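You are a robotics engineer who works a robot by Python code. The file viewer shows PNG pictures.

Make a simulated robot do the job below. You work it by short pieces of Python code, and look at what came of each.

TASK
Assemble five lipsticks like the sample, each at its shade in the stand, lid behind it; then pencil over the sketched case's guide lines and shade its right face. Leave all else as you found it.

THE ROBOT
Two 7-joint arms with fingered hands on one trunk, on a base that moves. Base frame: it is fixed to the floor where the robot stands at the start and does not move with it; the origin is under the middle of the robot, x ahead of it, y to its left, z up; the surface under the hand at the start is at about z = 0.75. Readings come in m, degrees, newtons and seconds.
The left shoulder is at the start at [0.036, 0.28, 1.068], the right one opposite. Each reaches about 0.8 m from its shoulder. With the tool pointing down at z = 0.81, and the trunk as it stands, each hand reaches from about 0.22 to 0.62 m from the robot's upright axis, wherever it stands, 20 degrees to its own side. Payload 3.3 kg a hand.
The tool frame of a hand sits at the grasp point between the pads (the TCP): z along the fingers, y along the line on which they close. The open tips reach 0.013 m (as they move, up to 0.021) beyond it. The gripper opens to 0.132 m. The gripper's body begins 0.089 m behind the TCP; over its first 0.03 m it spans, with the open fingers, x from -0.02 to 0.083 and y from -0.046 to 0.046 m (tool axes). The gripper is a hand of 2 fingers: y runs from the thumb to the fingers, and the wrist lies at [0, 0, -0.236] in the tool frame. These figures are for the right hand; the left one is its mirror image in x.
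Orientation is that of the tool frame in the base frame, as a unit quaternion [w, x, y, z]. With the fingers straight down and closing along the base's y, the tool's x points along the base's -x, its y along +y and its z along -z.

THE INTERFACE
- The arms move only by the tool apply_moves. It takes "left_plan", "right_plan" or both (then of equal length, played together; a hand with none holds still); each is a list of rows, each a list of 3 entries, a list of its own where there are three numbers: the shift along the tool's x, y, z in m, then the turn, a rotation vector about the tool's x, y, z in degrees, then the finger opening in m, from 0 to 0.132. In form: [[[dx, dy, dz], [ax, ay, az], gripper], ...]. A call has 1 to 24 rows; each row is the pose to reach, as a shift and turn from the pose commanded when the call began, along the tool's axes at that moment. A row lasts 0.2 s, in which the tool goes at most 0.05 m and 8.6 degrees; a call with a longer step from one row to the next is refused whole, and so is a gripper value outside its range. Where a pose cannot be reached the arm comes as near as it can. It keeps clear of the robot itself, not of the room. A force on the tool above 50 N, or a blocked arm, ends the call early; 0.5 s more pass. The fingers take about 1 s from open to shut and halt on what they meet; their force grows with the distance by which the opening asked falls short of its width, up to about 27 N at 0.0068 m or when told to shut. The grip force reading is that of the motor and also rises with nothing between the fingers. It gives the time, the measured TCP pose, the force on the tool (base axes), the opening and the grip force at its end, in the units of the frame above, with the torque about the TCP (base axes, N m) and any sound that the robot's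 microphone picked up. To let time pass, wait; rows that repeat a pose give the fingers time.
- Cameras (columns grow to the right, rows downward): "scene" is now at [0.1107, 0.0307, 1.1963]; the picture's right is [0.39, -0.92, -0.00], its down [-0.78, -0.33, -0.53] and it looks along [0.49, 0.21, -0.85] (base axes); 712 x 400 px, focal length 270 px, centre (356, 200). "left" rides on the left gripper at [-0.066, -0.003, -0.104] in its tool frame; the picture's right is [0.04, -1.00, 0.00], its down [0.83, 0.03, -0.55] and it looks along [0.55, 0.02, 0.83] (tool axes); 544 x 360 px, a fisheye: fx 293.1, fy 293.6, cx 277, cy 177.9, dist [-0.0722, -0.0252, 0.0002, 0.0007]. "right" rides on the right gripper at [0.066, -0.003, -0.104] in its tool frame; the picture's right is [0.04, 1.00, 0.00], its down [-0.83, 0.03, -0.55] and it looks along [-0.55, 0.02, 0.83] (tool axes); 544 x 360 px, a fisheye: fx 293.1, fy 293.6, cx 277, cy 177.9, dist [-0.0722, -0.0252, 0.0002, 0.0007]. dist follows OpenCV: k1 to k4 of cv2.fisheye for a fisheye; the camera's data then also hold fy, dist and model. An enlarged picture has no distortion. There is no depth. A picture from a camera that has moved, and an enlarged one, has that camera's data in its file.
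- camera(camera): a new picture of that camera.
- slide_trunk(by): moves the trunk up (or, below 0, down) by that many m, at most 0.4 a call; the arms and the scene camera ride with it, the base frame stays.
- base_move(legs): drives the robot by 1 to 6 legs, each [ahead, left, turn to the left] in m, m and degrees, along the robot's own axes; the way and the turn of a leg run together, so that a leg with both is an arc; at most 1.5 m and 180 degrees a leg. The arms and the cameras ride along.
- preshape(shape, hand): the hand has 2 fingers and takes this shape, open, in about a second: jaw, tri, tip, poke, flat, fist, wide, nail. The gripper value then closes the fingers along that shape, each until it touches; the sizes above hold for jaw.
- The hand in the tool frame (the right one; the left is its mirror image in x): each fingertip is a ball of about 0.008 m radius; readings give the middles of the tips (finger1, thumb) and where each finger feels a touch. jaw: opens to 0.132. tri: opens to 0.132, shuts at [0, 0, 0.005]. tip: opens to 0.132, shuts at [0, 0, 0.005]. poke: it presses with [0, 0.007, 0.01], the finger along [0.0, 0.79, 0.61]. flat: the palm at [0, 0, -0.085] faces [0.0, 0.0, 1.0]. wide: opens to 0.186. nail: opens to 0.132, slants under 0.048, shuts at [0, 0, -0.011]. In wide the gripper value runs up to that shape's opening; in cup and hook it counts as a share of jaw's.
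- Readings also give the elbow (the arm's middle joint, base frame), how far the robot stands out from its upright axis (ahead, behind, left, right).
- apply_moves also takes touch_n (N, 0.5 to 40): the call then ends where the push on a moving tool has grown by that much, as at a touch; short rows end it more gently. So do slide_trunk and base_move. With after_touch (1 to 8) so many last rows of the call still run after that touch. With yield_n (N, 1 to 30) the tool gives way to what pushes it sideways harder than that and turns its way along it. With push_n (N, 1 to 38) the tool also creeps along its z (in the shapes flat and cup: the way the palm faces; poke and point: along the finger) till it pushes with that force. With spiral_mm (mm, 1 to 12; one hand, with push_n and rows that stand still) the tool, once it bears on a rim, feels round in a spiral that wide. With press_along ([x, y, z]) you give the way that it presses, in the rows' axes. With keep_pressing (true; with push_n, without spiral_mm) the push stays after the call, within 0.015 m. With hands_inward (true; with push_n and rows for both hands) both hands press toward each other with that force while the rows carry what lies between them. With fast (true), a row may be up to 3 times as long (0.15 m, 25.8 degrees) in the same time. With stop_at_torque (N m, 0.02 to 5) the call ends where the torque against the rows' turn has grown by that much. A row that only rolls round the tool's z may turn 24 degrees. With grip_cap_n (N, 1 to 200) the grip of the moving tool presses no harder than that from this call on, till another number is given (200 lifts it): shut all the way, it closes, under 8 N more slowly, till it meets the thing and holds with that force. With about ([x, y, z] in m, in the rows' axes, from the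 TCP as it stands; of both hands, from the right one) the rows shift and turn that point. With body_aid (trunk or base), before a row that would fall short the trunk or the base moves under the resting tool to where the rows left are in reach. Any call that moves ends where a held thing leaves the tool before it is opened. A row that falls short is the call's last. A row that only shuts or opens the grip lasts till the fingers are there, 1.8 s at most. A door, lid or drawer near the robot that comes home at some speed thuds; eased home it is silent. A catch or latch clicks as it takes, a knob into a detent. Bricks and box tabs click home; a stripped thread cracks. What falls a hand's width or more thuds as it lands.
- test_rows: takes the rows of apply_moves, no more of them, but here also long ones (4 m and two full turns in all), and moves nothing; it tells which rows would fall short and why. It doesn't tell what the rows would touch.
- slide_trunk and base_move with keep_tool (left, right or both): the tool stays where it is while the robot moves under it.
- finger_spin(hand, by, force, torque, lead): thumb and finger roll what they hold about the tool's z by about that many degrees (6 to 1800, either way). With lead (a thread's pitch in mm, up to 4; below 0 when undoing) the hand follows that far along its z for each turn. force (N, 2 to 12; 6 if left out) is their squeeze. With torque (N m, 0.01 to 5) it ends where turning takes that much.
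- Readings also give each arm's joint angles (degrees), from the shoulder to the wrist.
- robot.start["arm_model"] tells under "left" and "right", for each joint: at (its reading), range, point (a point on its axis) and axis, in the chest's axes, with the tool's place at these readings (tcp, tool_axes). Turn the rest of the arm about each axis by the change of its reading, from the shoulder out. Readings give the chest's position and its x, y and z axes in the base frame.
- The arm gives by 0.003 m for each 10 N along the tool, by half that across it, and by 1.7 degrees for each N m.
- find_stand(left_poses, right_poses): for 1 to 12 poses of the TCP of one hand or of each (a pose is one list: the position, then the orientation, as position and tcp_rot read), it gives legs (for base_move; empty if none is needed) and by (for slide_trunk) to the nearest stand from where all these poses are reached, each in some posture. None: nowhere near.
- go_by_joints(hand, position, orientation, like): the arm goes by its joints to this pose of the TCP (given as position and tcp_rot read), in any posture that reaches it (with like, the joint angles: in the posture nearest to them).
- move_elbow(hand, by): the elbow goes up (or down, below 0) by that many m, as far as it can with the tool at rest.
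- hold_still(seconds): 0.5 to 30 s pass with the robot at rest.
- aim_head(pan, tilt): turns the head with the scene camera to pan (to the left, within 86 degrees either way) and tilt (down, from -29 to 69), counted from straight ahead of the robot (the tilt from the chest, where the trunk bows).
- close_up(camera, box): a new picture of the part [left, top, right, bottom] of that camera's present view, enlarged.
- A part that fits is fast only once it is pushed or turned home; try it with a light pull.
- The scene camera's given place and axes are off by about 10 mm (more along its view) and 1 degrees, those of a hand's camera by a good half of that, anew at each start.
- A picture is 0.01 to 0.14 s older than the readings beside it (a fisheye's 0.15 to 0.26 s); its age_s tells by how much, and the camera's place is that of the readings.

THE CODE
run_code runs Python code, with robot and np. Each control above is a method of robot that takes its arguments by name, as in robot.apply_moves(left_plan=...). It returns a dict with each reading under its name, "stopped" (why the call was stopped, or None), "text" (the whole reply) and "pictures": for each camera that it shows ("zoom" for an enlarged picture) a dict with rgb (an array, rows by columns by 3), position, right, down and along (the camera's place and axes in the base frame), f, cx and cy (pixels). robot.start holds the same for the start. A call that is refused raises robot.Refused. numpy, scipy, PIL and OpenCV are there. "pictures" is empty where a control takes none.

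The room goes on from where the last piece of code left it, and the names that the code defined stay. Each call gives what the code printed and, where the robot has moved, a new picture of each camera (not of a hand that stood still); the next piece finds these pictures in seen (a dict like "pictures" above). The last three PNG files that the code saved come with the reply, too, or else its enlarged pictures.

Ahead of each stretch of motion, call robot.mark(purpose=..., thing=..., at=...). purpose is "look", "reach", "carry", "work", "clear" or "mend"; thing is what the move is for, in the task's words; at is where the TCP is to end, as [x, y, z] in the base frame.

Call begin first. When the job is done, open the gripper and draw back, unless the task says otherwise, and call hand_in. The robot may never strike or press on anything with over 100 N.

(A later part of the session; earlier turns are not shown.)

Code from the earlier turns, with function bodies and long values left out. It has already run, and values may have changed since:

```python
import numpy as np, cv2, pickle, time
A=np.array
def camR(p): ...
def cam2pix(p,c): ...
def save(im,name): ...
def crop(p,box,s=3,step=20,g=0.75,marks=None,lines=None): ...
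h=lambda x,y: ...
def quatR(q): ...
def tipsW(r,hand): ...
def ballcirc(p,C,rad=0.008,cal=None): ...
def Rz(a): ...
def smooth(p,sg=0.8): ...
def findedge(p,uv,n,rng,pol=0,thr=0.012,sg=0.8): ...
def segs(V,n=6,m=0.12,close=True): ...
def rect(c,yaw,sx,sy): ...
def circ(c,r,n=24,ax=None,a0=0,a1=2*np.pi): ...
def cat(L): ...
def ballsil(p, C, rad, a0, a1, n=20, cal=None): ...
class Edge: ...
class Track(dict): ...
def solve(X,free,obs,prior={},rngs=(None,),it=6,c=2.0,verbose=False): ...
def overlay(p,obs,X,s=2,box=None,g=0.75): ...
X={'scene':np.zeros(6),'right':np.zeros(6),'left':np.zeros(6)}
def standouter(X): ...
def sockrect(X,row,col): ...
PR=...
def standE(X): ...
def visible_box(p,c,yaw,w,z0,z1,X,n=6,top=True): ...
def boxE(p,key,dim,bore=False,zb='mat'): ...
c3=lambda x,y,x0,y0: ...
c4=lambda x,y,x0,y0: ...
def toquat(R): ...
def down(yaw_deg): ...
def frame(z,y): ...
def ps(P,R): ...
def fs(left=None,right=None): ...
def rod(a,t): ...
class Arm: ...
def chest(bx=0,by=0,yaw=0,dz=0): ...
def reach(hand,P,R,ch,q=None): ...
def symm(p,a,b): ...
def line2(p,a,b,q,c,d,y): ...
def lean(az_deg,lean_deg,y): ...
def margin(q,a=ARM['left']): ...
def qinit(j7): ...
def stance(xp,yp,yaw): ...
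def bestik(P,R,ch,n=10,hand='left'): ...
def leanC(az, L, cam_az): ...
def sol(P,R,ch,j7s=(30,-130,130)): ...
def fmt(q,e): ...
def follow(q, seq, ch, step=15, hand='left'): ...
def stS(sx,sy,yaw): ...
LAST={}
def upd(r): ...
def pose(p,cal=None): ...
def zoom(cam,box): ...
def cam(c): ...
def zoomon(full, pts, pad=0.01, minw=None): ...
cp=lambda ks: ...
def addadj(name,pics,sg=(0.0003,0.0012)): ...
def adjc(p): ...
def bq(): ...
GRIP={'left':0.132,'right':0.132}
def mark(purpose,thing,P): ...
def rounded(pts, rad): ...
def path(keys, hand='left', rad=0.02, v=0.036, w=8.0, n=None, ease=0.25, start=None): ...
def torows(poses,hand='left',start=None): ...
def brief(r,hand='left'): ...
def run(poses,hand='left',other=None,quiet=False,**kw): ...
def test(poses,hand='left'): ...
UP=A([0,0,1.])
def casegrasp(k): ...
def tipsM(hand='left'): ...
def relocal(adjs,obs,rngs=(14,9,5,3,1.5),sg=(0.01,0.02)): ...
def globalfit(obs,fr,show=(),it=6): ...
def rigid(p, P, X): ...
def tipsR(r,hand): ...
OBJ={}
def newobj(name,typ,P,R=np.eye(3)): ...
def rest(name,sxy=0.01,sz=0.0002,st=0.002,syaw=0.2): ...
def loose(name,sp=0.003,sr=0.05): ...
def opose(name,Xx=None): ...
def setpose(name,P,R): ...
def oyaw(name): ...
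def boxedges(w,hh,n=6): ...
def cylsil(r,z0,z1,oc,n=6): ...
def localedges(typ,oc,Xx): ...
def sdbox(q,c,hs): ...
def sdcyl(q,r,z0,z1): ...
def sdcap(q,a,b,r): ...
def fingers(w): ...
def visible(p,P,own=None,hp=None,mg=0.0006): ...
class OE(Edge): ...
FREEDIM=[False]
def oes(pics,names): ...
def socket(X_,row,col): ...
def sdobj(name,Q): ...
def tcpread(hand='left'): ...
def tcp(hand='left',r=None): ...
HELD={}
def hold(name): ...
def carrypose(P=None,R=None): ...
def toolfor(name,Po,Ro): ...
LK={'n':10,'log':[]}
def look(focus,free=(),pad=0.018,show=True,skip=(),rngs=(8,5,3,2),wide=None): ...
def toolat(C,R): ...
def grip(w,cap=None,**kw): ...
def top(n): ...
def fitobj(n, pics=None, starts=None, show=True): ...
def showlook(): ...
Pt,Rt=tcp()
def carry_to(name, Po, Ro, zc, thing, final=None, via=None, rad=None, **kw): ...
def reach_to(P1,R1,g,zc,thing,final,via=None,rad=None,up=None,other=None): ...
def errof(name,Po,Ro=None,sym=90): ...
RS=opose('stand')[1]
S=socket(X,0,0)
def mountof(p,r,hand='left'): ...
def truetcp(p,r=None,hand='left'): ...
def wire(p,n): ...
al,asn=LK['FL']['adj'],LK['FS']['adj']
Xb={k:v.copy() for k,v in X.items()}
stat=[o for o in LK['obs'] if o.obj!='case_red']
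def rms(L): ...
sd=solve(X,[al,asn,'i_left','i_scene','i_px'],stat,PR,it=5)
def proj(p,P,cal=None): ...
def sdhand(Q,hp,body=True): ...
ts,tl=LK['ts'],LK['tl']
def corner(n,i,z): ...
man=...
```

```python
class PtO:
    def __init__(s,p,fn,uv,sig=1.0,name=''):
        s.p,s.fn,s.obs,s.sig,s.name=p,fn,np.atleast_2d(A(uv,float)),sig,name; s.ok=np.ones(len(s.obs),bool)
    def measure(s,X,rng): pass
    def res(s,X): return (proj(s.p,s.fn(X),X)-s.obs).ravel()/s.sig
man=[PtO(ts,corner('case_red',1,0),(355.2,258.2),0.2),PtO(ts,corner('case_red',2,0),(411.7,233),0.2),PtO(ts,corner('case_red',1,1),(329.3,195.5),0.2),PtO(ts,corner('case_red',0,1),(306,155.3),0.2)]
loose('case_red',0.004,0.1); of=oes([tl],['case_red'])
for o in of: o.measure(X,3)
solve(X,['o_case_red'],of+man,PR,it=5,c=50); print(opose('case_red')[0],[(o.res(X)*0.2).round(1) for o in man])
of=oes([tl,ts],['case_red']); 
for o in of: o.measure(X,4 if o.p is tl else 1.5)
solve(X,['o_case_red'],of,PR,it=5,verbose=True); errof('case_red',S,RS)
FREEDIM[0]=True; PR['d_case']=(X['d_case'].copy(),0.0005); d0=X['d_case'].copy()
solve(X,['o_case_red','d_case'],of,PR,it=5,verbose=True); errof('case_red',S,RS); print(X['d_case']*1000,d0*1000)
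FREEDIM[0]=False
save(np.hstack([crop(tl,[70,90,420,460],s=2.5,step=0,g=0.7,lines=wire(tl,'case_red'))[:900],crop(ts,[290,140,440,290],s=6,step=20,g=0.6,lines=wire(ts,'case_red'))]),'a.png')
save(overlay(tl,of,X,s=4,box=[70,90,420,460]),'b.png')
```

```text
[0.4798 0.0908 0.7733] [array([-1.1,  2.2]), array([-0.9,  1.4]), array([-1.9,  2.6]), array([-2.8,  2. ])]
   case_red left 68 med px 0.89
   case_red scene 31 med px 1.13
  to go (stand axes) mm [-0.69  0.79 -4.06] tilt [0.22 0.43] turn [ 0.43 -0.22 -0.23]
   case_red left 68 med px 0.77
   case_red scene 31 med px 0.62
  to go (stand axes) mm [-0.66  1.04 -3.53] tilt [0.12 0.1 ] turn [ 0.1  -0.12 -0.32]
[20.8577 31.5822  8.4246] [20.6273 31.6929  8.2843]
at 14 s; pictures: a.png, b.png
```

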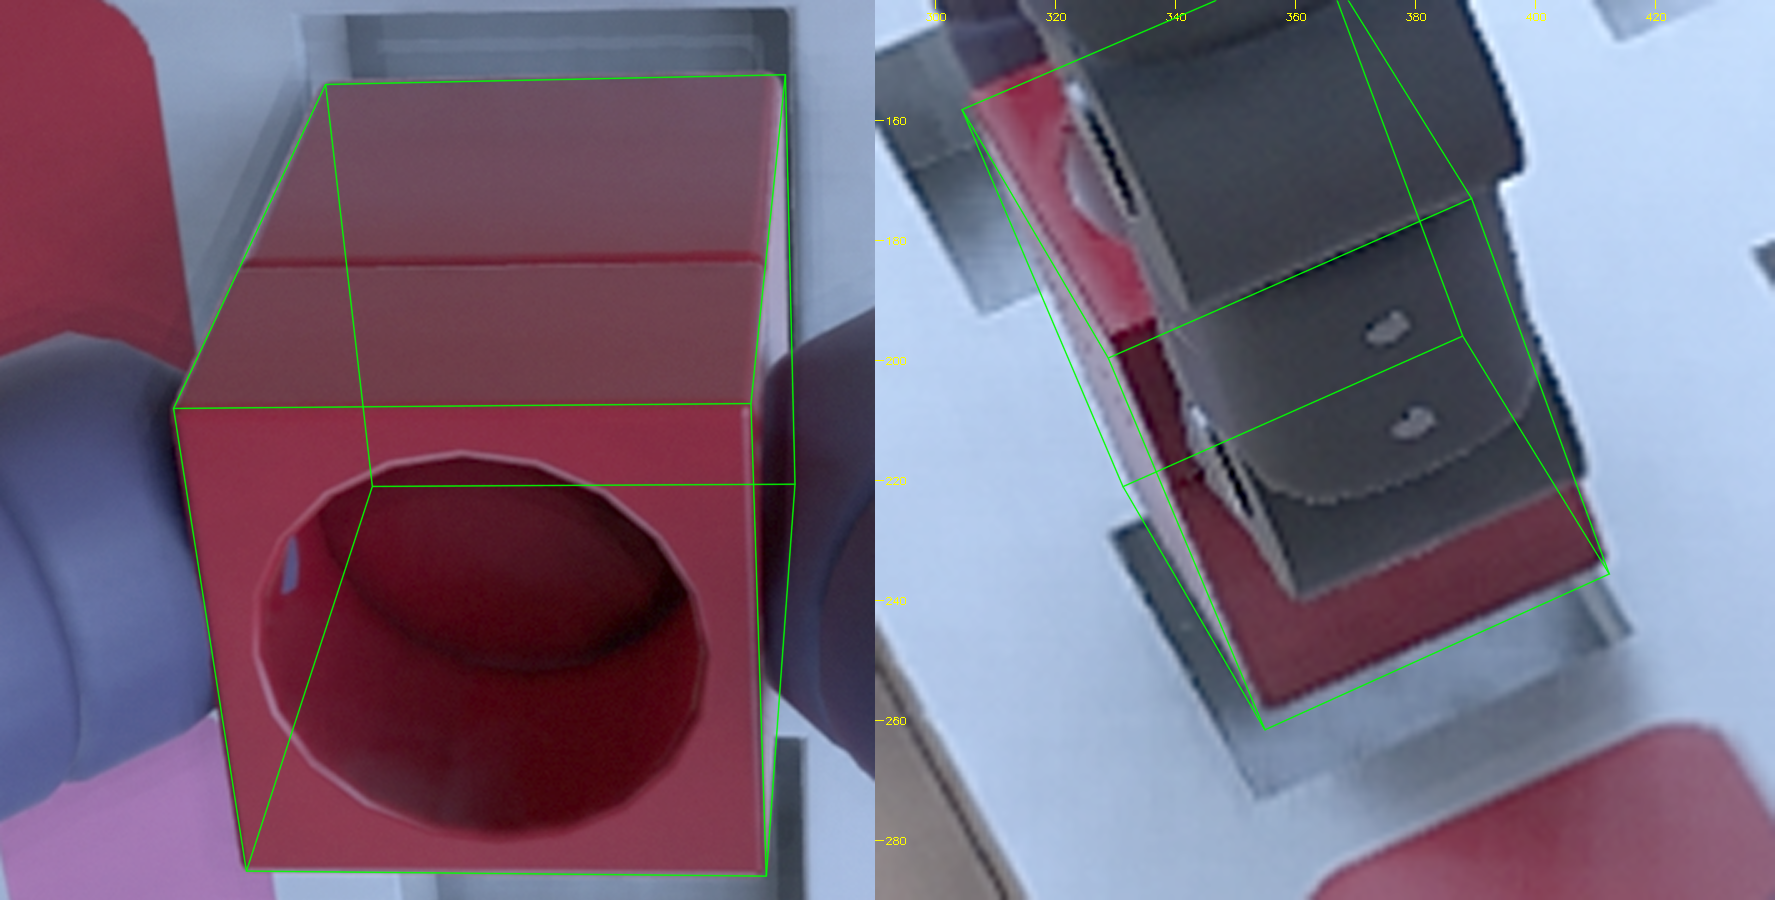

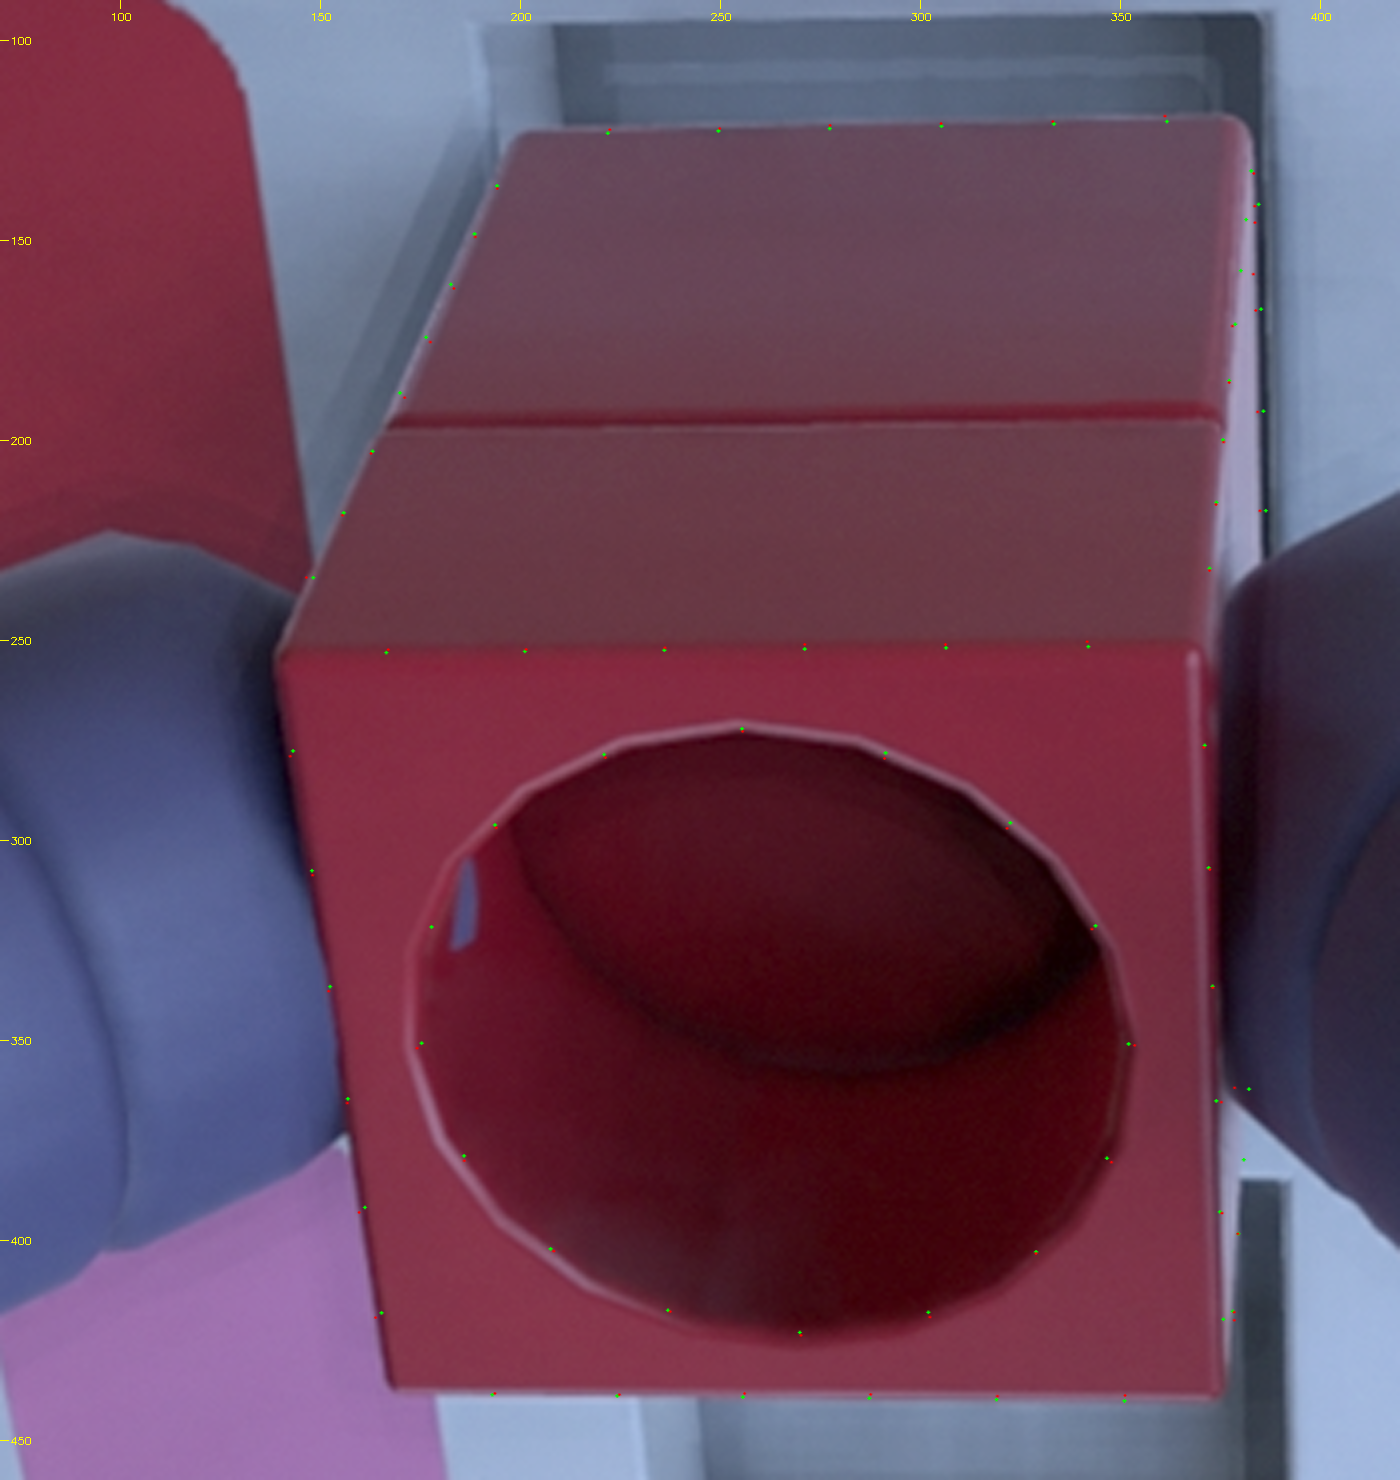

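```python
X['d_case']=d0.copy()
old=dict(LK)
def shift(a,b,box):
    l,t,r,bb=box; g=lambda p:cv2.cvtColor(p['rgb'],cv2.COLOR_RGB2GRAY)[t:bb,l:r].astype(np.float32)
    return cv2.phaseCorrelate(g(a),g(b),cv2.createHanningWindow((r-l,bb-t),cv2.CV_32F))[0]
foc=[S+UP*0.0367,S]
def again():
    a=zoomon(old['FL'],foc,0.022); b=zoomon(old['FS'],foc,0.022); return a,b
a1,b1_=again(); print(a1['position'],a1['f'],a1['cx'],a1['cy'],tl['cx'],tl['cy'],b1_['cx'],ts['cx'])
r=upd(robot.hold_still(seconds=0.5)); brief(r); print(r['left_position'],r['left_tcp_rot'])
a2,b2_=again(); print(a2['position'],a2['age_s'],b2_['position'],b1_['position'])
print('hand cam, stand',shift(a1,a2,[0,40,540,130]),shift(a1,a2,[200,450,450,540]),'scene, case',shift(b1_,b2_,[310,150,420,270]),'scene, stand',shift(b1_,b2_,[420,60,620,260]))
```

```text
[0.4811 0.1592 0.9078] 1139.1 333.5 375.3 311.4 364.2 838.7 838.1
t 14.2 P [0.48   0.0923 0.8022] z [-0.086 -0.011 -0.996] yaw 99.6 F [-0.3, 0.9, 0.3] w 0.0185 gf 10.0 stopped: None [] ['left_touch: [[-0.0002, 0.011, 0.0041], [-0.0002, -0.0108, 0.0054]]']
[0.4821, 0.0917, 0.8039] [0.034, 0.763, -0.645, -0.032]
[0.481  0.1592 0.9078] 0.182 [0.0897 0.0607 1.1955] [0.0897 0.0607 1.1955]
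hand cam, stand (0.012402068517360476, -6.427267971226783) (0.28519665610640743, -4.694230149676109) scene, case (-0.060464891711937696, 0.24346575957804362) scene, stand (0.01457219264054288, -0.0321002014009224)
at 14 s; pictures: scene, 158_zoom.png, 160_zoom.png, 161_zoom.png
```

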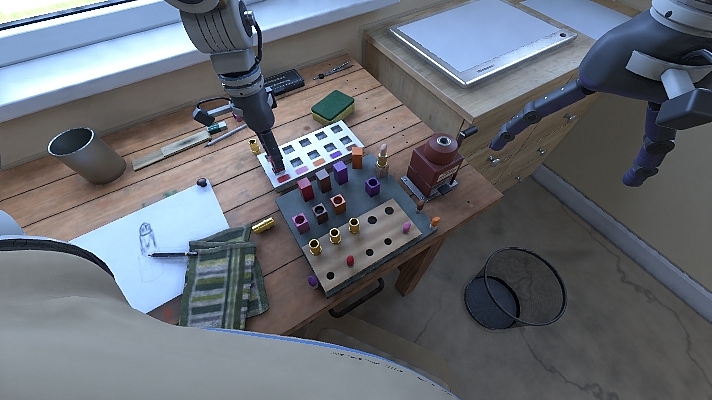

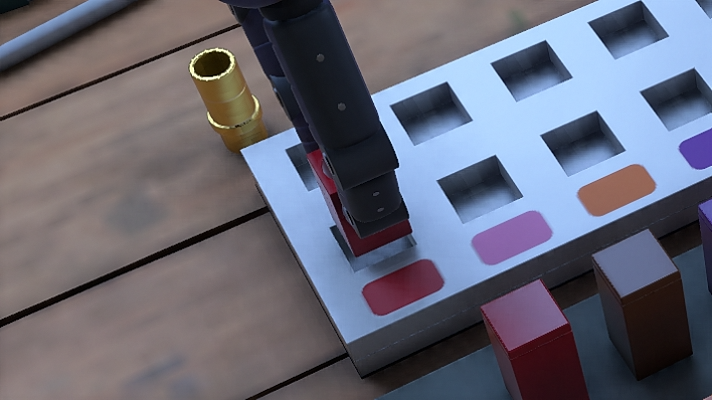

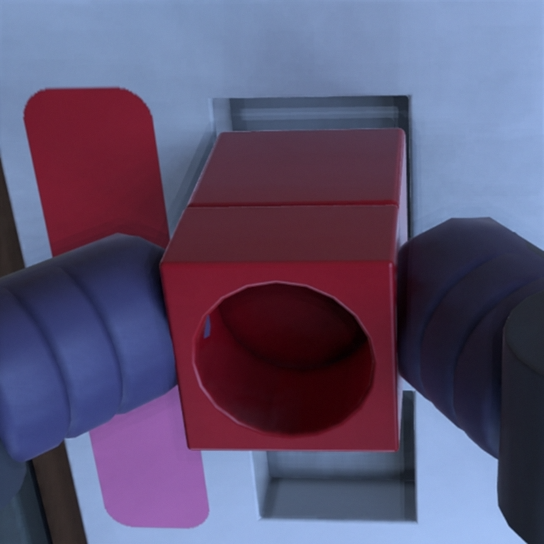

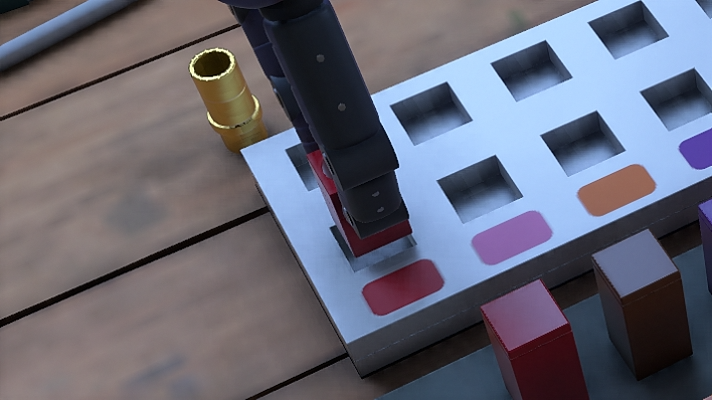

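```python
src=open('lib6.py').read()
src=src[src.index('def look('):src.index('GC=A(')]
src=src.replace("rngs=(8,5,3,2),wide=None):\n","rngs=(6,4,2.5,1.5),wide=None,wait=True):\n    if wait: upd(robot.hold_still(seconds=0.5))\n")
src=src.replace("X[al][:3]=bq()[0].T@OFF['t']*0.7; LK['as']=asn","LK['as']=asn\n    if 'al' in LK: X[al]=X[LK['al']]*0.6\n    LK['al']=al")
src=src.replace("'tcp',P)","'tcp',P,'adj',(X[al]*1000).round(1))")
src=src.replace("LK['log'].append((Pr,Rr,OFF['t'].copy(),list(LAST['left_joint angles'])))","LK['log'].append((Pr,Rr,OFF['t'].copy(),list(LAST['left_joint angles']),X[al].copy(),P,R))")
src=src.replace("solve(X,fk,of,PR,it=3)","solve(X,fk,of,PR,it=3,c=max(2,rg))")
open('lib8.py','w').write(src); exec(src)
hold('case_red')
look([top('case_red'),S],pad=0.022,wait=False); errof('case_red',S,RS)
```

```text
look: off mm [-1.75 -1.08 -1.44] deg [-0.03 -0.33 -0.17] fit ['736/0.23', '1608/0.21', '18/0.21', '348/0.31'] tcp [0.4802 0.0916 0.8025] adj [-0.3 -1.5 -0.4  0.  -0.6 -2.7]
   case_red [479.84  90.29 773.69] axis deg [0.33 0.36] yaw 10.1 fit 68/0.61 35/0.30 sd [0.04 0.03 0.06] ('in hand', array([ 1.31, -1.9 , 28.71]))
  to go (stand axes) mm [-0.71  1.31 -4.45] tilt [0.33 0.36] turn [ 0.36 -0.33 -0.24]
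at 14 s; pictures: look0.png
```

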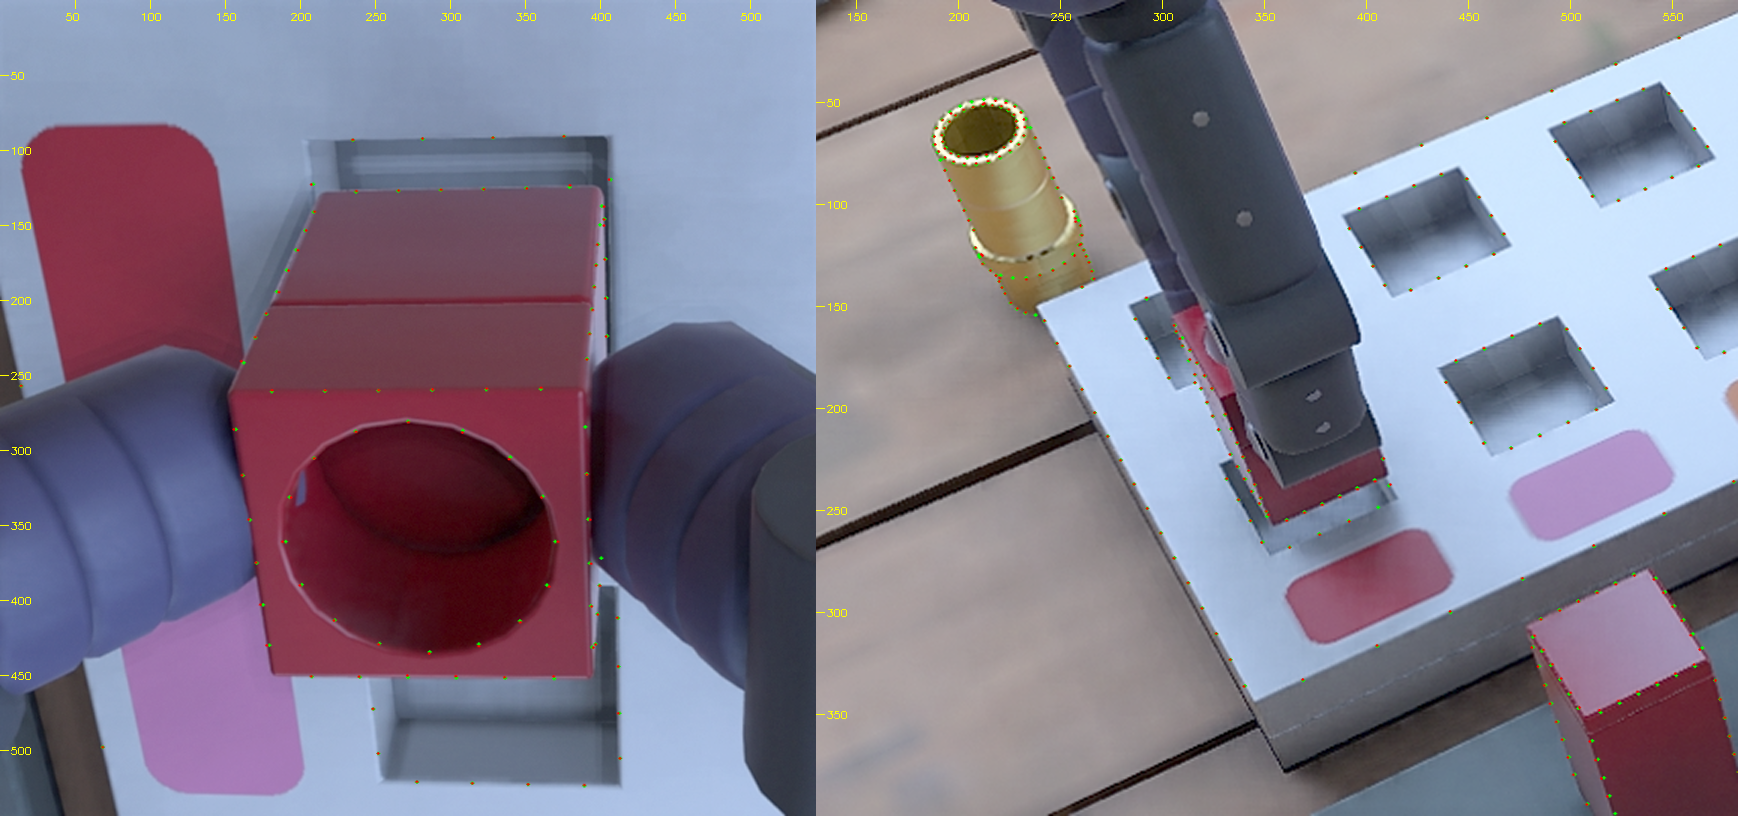

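```python
def lower(name,Po,Ro,zs,**kw):
    # rows: the part's foot at Po + z for each z; the sideways correction is made in the first row(s)
    P1,R1=toolfor(name,Po,Ro); g=GRIP['left']
    r=run([(P1+UP*z,R1,g) for z in zs],**kw); carrypose(); 
    print('  foot z over rim %.2f mm'%((opose(name)[0][2]-Po[2])*1000)); return r
r=lower('case_red',S,RS,A([3,1.5,-0.5,-3,-6,-9,-10.7,-11.7,-12.3])*1e-3,touch_n=3)
look([top('case_red'),S],pad=0.022); errof('case_red',S,RS)
```

```text
t 16.6 P [0.4783 0.0924 0.7872] z [-0.083 -0.004 -0.997] yaw 99.6 F [-0.1, 1.0, 0.3] w 0.0186 gf 10.2 stopped: stopped in row 9 (left hand): the force on the tool changed by as much as was asked; the commanded pose now lies on the row's line, as far along as the tool got ["left joints allow a turn about the tool's z of: [200.0, -150.0]", "stopped in row 9 (left hand): the force on the tool changed by as much as was asked; the commanded pose now lies on the row's line, as far along as the tool got"] ['left_touch: [[-0.0002, 0.0107, 0.0047], [0.0009, -0.0098, 0.0045]]']
  foot z over rim -10.86 mm
look: off mm [-1.57 -0.86  0.08] deg [ 0.03 -0.28 -0.15] fit ['595/0.22', '1578/0.21', '15/0.37', '335/0.30'] tcp [0.4785 0.0926 0.7887] adj [-1.4 -0.8  0.1  2.5 -1.2 -2.5]
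   case_red [478.08  91.46 760.01] axis deg [0.2  0.01] yaw 9.5 fit 54/0.67 19/0.37 sd [0.06 0.08 0.07] ('in hand', array([ 1.38, -1.76, 28.61]))
  to go (stand axes) mm [ 0.82 -0.15  9.24] tilt [0.2  0.01] turn [ 0.01 -0.2   0.34]
at 17 s; pictures: scene, left, look1.png
```

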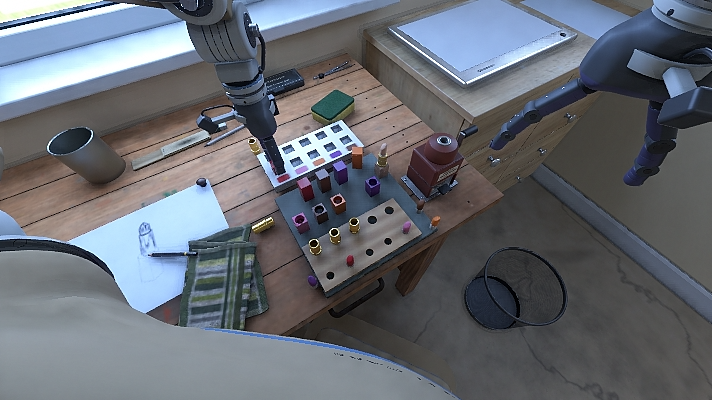

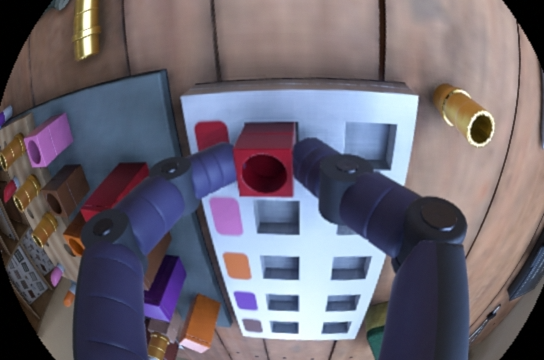

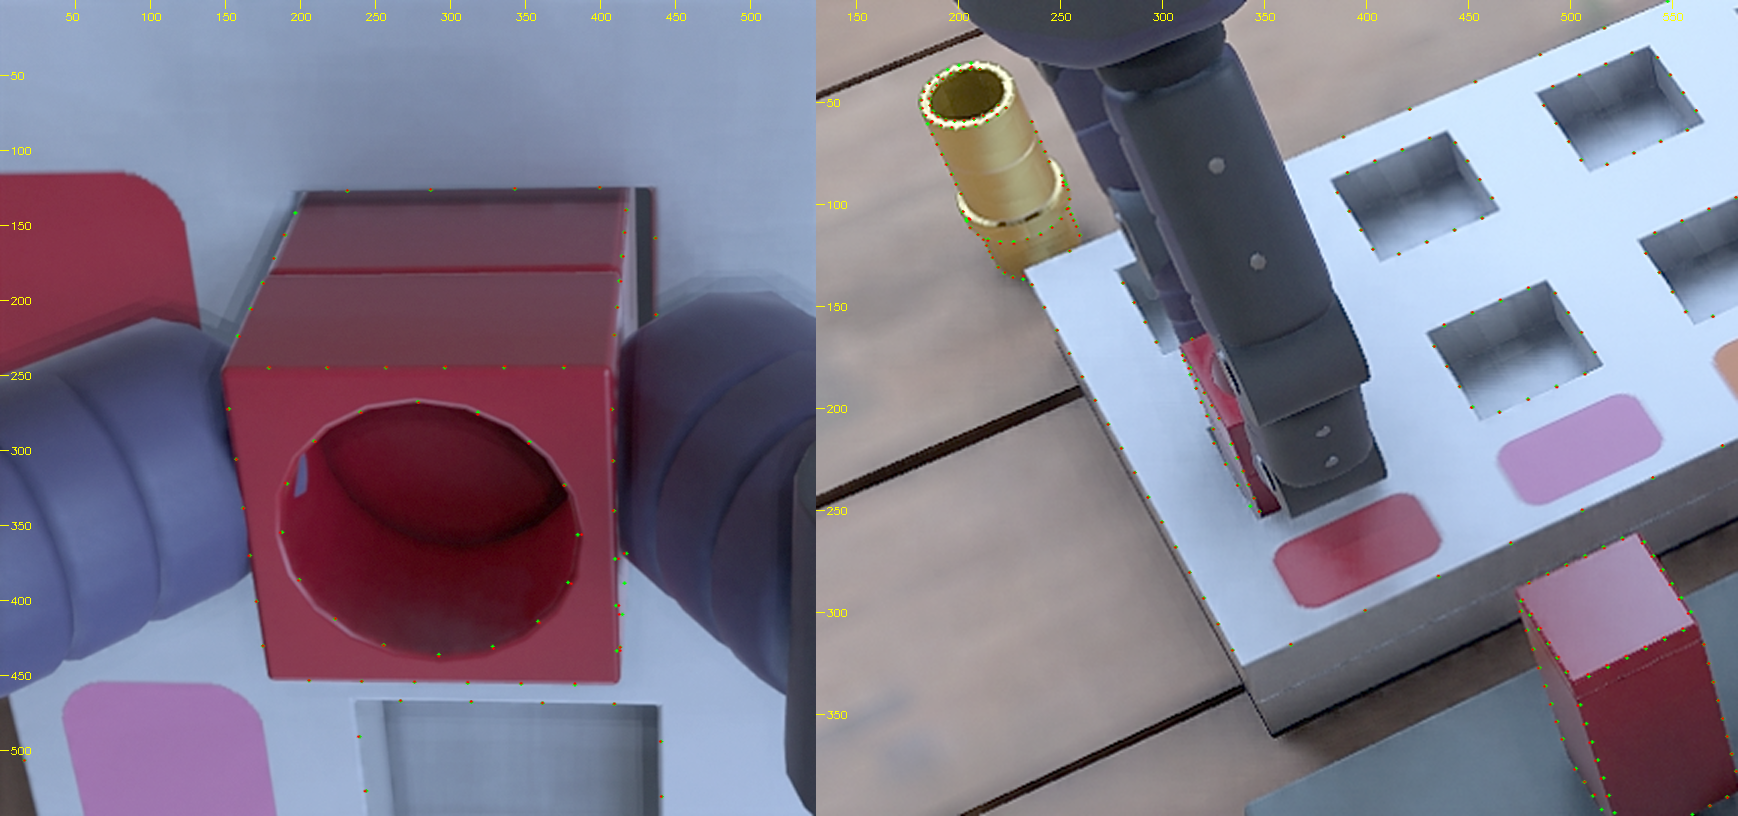

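```python
FLOOR=0.0109
def release(name,w,thing,dz=0.0,final=None):
    P,R=tcp(); mark('clear',thing,P)
    rows=([(P+UP*dz,R,GRIP['left'])] if dz else [])+[(P+UP*dz,R,w)]
    r=run(rows); carrypose(); HELD.clear()
    if final is not None: setpose(name,*final)
    rest(name,sz=0.001,st=0.01); return r
def gpose(n,dz,yaw=None):
    R=down((oyaw(n) if yaw is None else yaw)+90); return toolat(top(n)-UP*dz,R),R
Po,Ro=opose('case_red')
release('case_red',0.028,'red case',dz=-0.0013,final=([Po[0],Po[1],S[2]-FLOOR],Rz(np.radians(oyaw('case_red')))))
G,R=gpose('case_orange',0.0065)
reach_to(G+UP*0.007,R,0.028,0.835,'orange case',G)
look([top('case_orange'),opose('case_orange')[0]],free=['case_orange','case_red'],pad=0.028)
G,R=gpose('case_orange',0.0065); print('to go',(tcp()[1].T@(G-tcp()[0])*1000).round(2))
```

```text
t 18.3 P [0.4778 0.0919 0.7881] z [-0.084 -0.003 -0.996] yaw 99.6 F [0.4, 0.3, 0.5] w 0.0284 gf 0.0 stopped: None ["left joints allow a turn about the tool's z of: [200.0, -150.0]"] []
t 20.6 P [0.3494 0.0075 0.7948] z [-0.002 -0.001 -1.   ] yaw 99.6 F [0.6, 0.0, -0.6] w 0.0289 gf 0.0 stopped: None ["left joints allow a turn about the tool's z of: [230.0, -110.0]"] []
look: off mm [-1.97  0.39 -1.88] deg [-0.16 -0.39 -0.19] fit ['836/0.39', '1240/0.25', '21/0.58', '487/0.30'] tcp [0.351  0.0077 0.7924] adj [-1.7 -0.1 -1.   0.  -2.5 -2.5]
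   case_orange [350.61   6.41 757.46] axis deg [-0.24  0.14] yaw 10.0 fit 70/0.57 50/0.39 sd [0.03 0.03 0.05] 
   case_red [478.08  91.46 758.35] axis deg [0. 0.] yaw 9.5 fit 0/0.00 0/0.00 sd [10. 10.  1.] 
to go [1.05 1.18 5.27]
at 21 s; pictures: scene, left, look2.png
```

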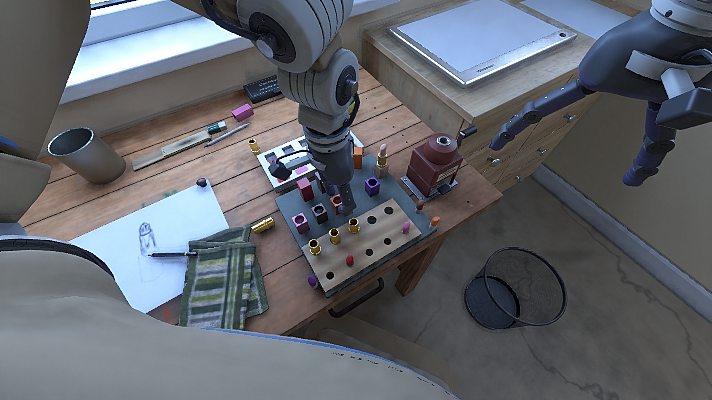

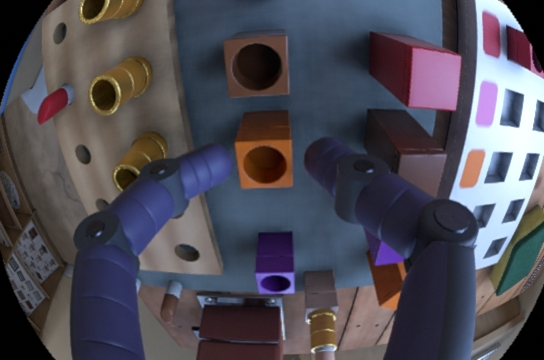

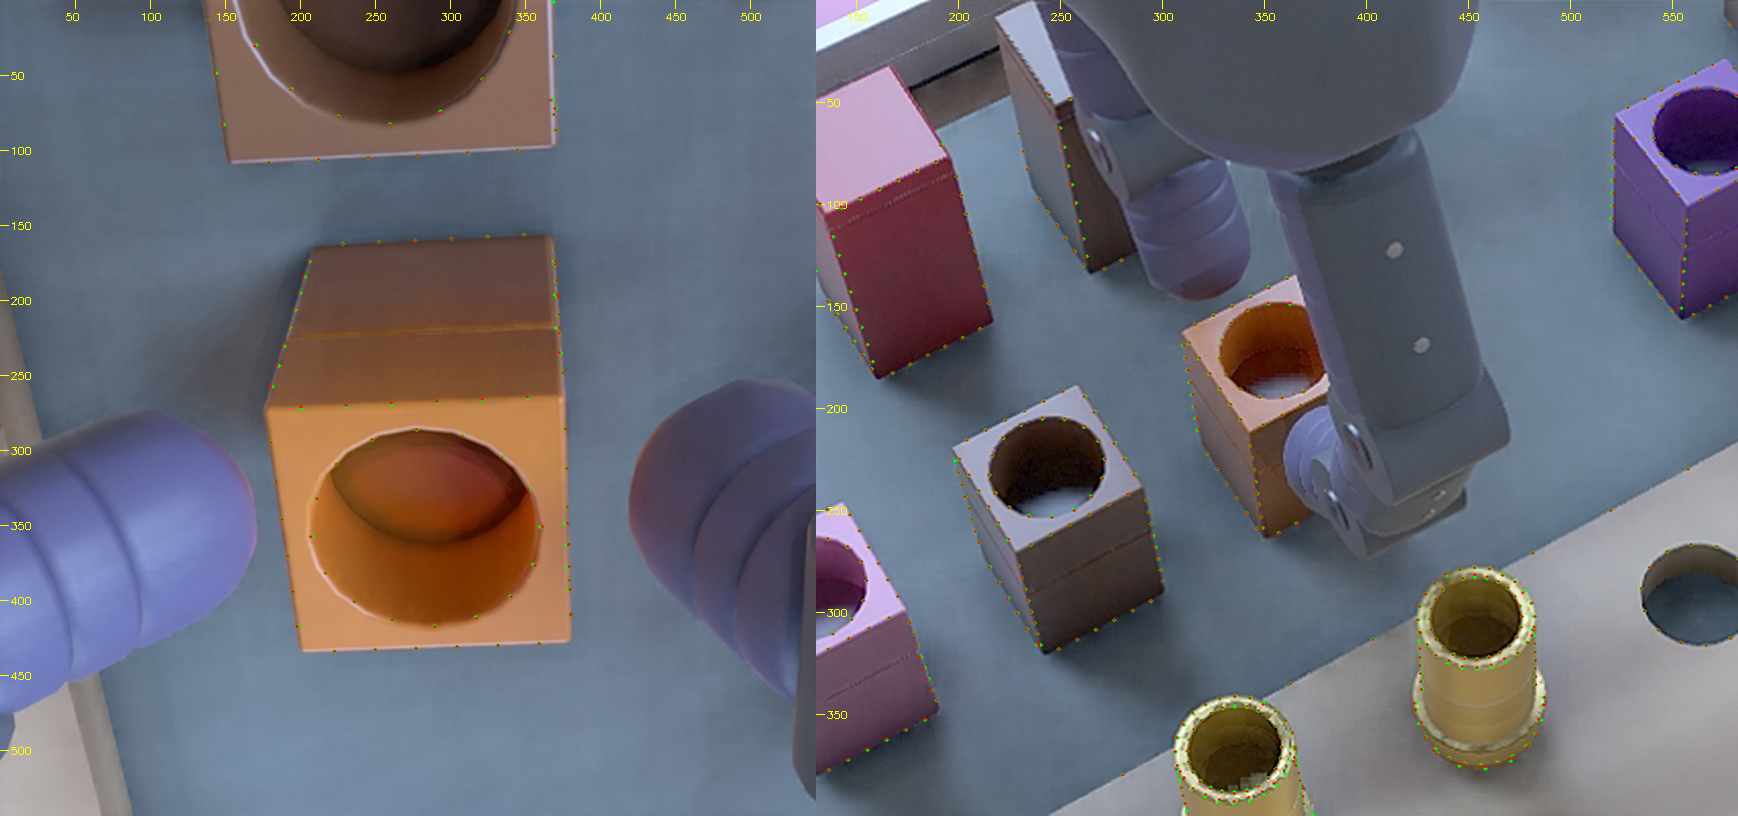

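```python
def fittips(show=True,arcs_s=((130,250),(-10,170))):
    P,R=tcp(); w=LAST['left_gripper_width']; t=A(LAST['left_fingertips']); ts=LK['ts']
    pf=zoomon(LK['FL'],P+t@R.T,0.012)
    X['tp0']=t[0].copy(); X['tp1']=t[1].copy()
    L=[Edge(pf,lambda X:ballsil(pf,P+R@X['tp0'],X['ftr'][0],-80,60,n=16,cal=X),sig=2,name='f'),Edge(pf,lambda X:ballsil(pf,P+R@X['tp1'],X['ftr'][0],140,260,n=16,cal=X),sig=2,name='t'),
       Edge(ts,lambda X:ballsil(ts,P+R@X['tp0'],X['ftr'][0],*arcs_s[0],n=16,cal=X),sig=0.7,name='fs',thr=0.004),Edge(ts,lambda X:ballsil(ts,P+R@X['tp1'],X['ftr'][0],*arcs_s[1],n=16,cal=X),sig=0.7,name='ts',thr=0.004)]
    for rg in (1,0.5,0.3):
        for o in L: o.measure(X,rg*(14 if o.p is pf else 5)+1)
        solve(X,['tp0','tp1'],L,{'tp0':(t[0],0.002),'tp1':(t[1],0.002)},it=4)
    print('tips read',t*1000,'\nfit',(X['tp0']*1000).round(2),(X['tp1']*1000).round(2),'mid',((X['tp0']+X['tp1'])*500).round(2))
    if show: save(np.hstack([overlay(pf,L,X,s=1.5)[:800],overlay(ts,L,X,s=4,box=[260,70,460,270])]),'a.png')
fittips()
```

```text
tips read [[  0.8  21.    5. ]
 [  0.  -22.1   4.4]] 
fit [ 0.25 21.58  4.34] [  0.03 -22.48   3.82] mid [ 0.14 -0.45  4.08]
at 21 s; pictures: a.png
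```

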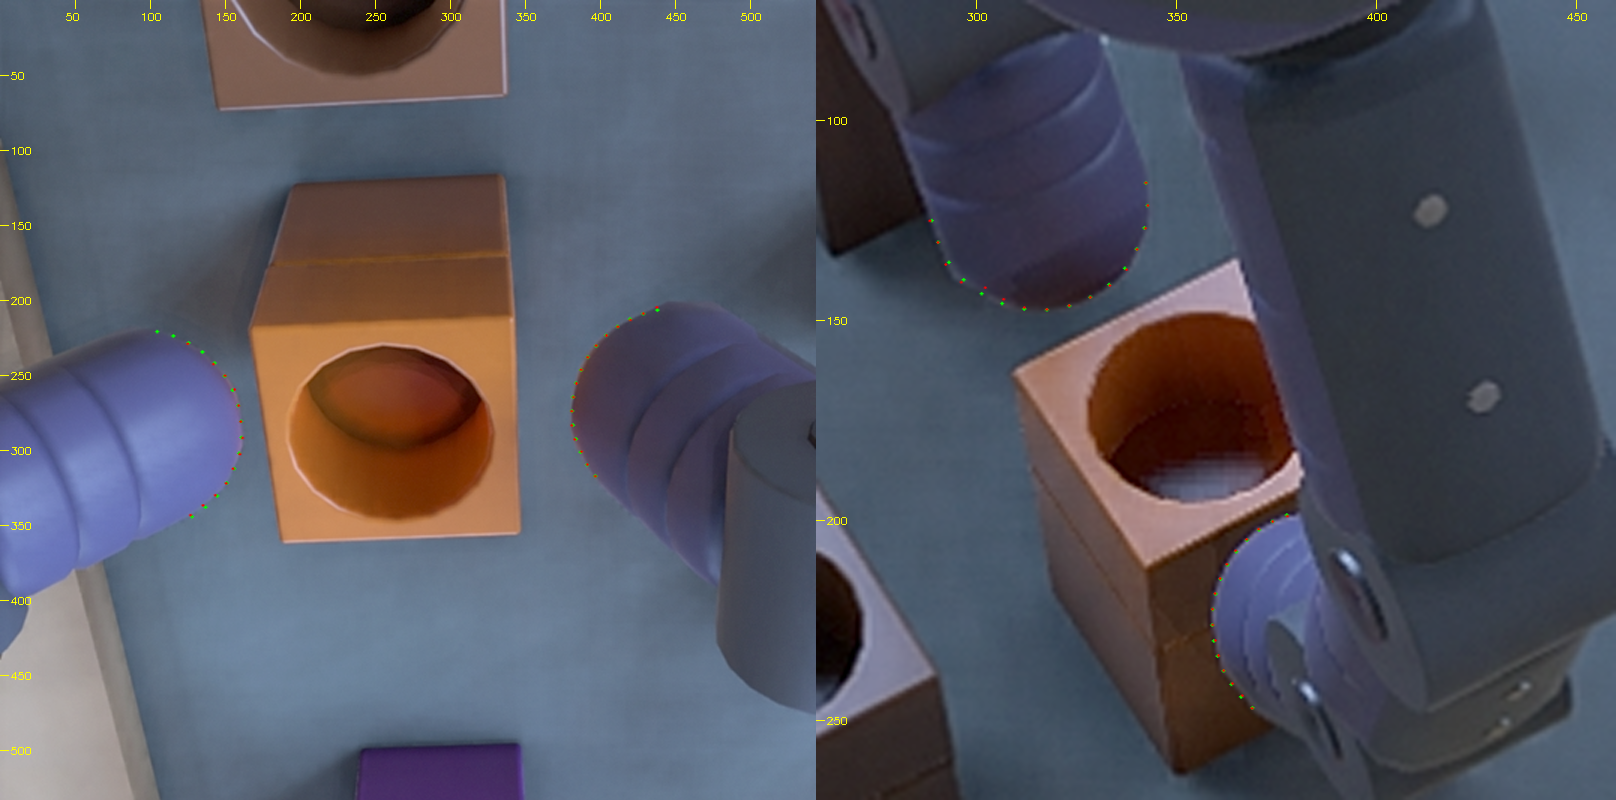

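```python
GC=A([0.0001,-0.0002,0.0042])
def pick(n,G,R,cap,pad=0.024,steps=(0.6,0.25,0),show=False):
    P0,_=tcp(); d=(P0-G)@R[:,2]; g=GRIP['left']
    rows=[(G+R[:,2]*d*s,R,g) for s in steps]+[(G,R,0.0)]
    Pb,Rb=opose(n)
    r=run(rows,grip_cap_n=cap); P1,R1=tcp(); HELD.clear(); HELD[n]=(R.T@(Pb-G),R.T@Rb)
    look([top(n),opose(n)[0]],pad=pad,wait=False,show=show)
    print('  grasp miss mm',(R.T@(tcp()[0]-G)*1000).round(2))
G,R=gpose('case_orange',0.0065)
pick('case_orange',G,R,10,show=True)
```

```text
t 23.5 P [0.3495 0.0093 0.7862] z [ 0.002  0.001 -1.   ] yaw 100.0 F [0.6, 0.2, 0.1] w 0.0198 gf 10.3 stopped: None ["left joints allow a turn about the tool's z of: [240.0, -110.0]"] ['left_touch: [[0.0004, 0.0109, 0.0045], [-0.0006, -0.0088, 0.0042]]']
look: off mm [-1.72 -1.95 -0.52] deg [ 0.01 -0.39 -0.11] fit ['777/0.38', '1261/0.27', '14/0.36', '472/0.31'] tcp [0.3497 0.0069 0.7876] adj [-1.5 -0.5 -0.7 -0.9 -3.8 -2.1]
   case_orange [350.6    6.87 759.15] axis deg [-1.05  0.07] yaw 10.1 fit 67/0.45 52/0.60 sd [0.04 0.04 0.05] ('in hand', array([ 0.3 , -0.77, 28.43]))
  grasp miss mm [-0.46  0.47 -0.73]
at 24 s; pictures: scene, left, look0.png
```

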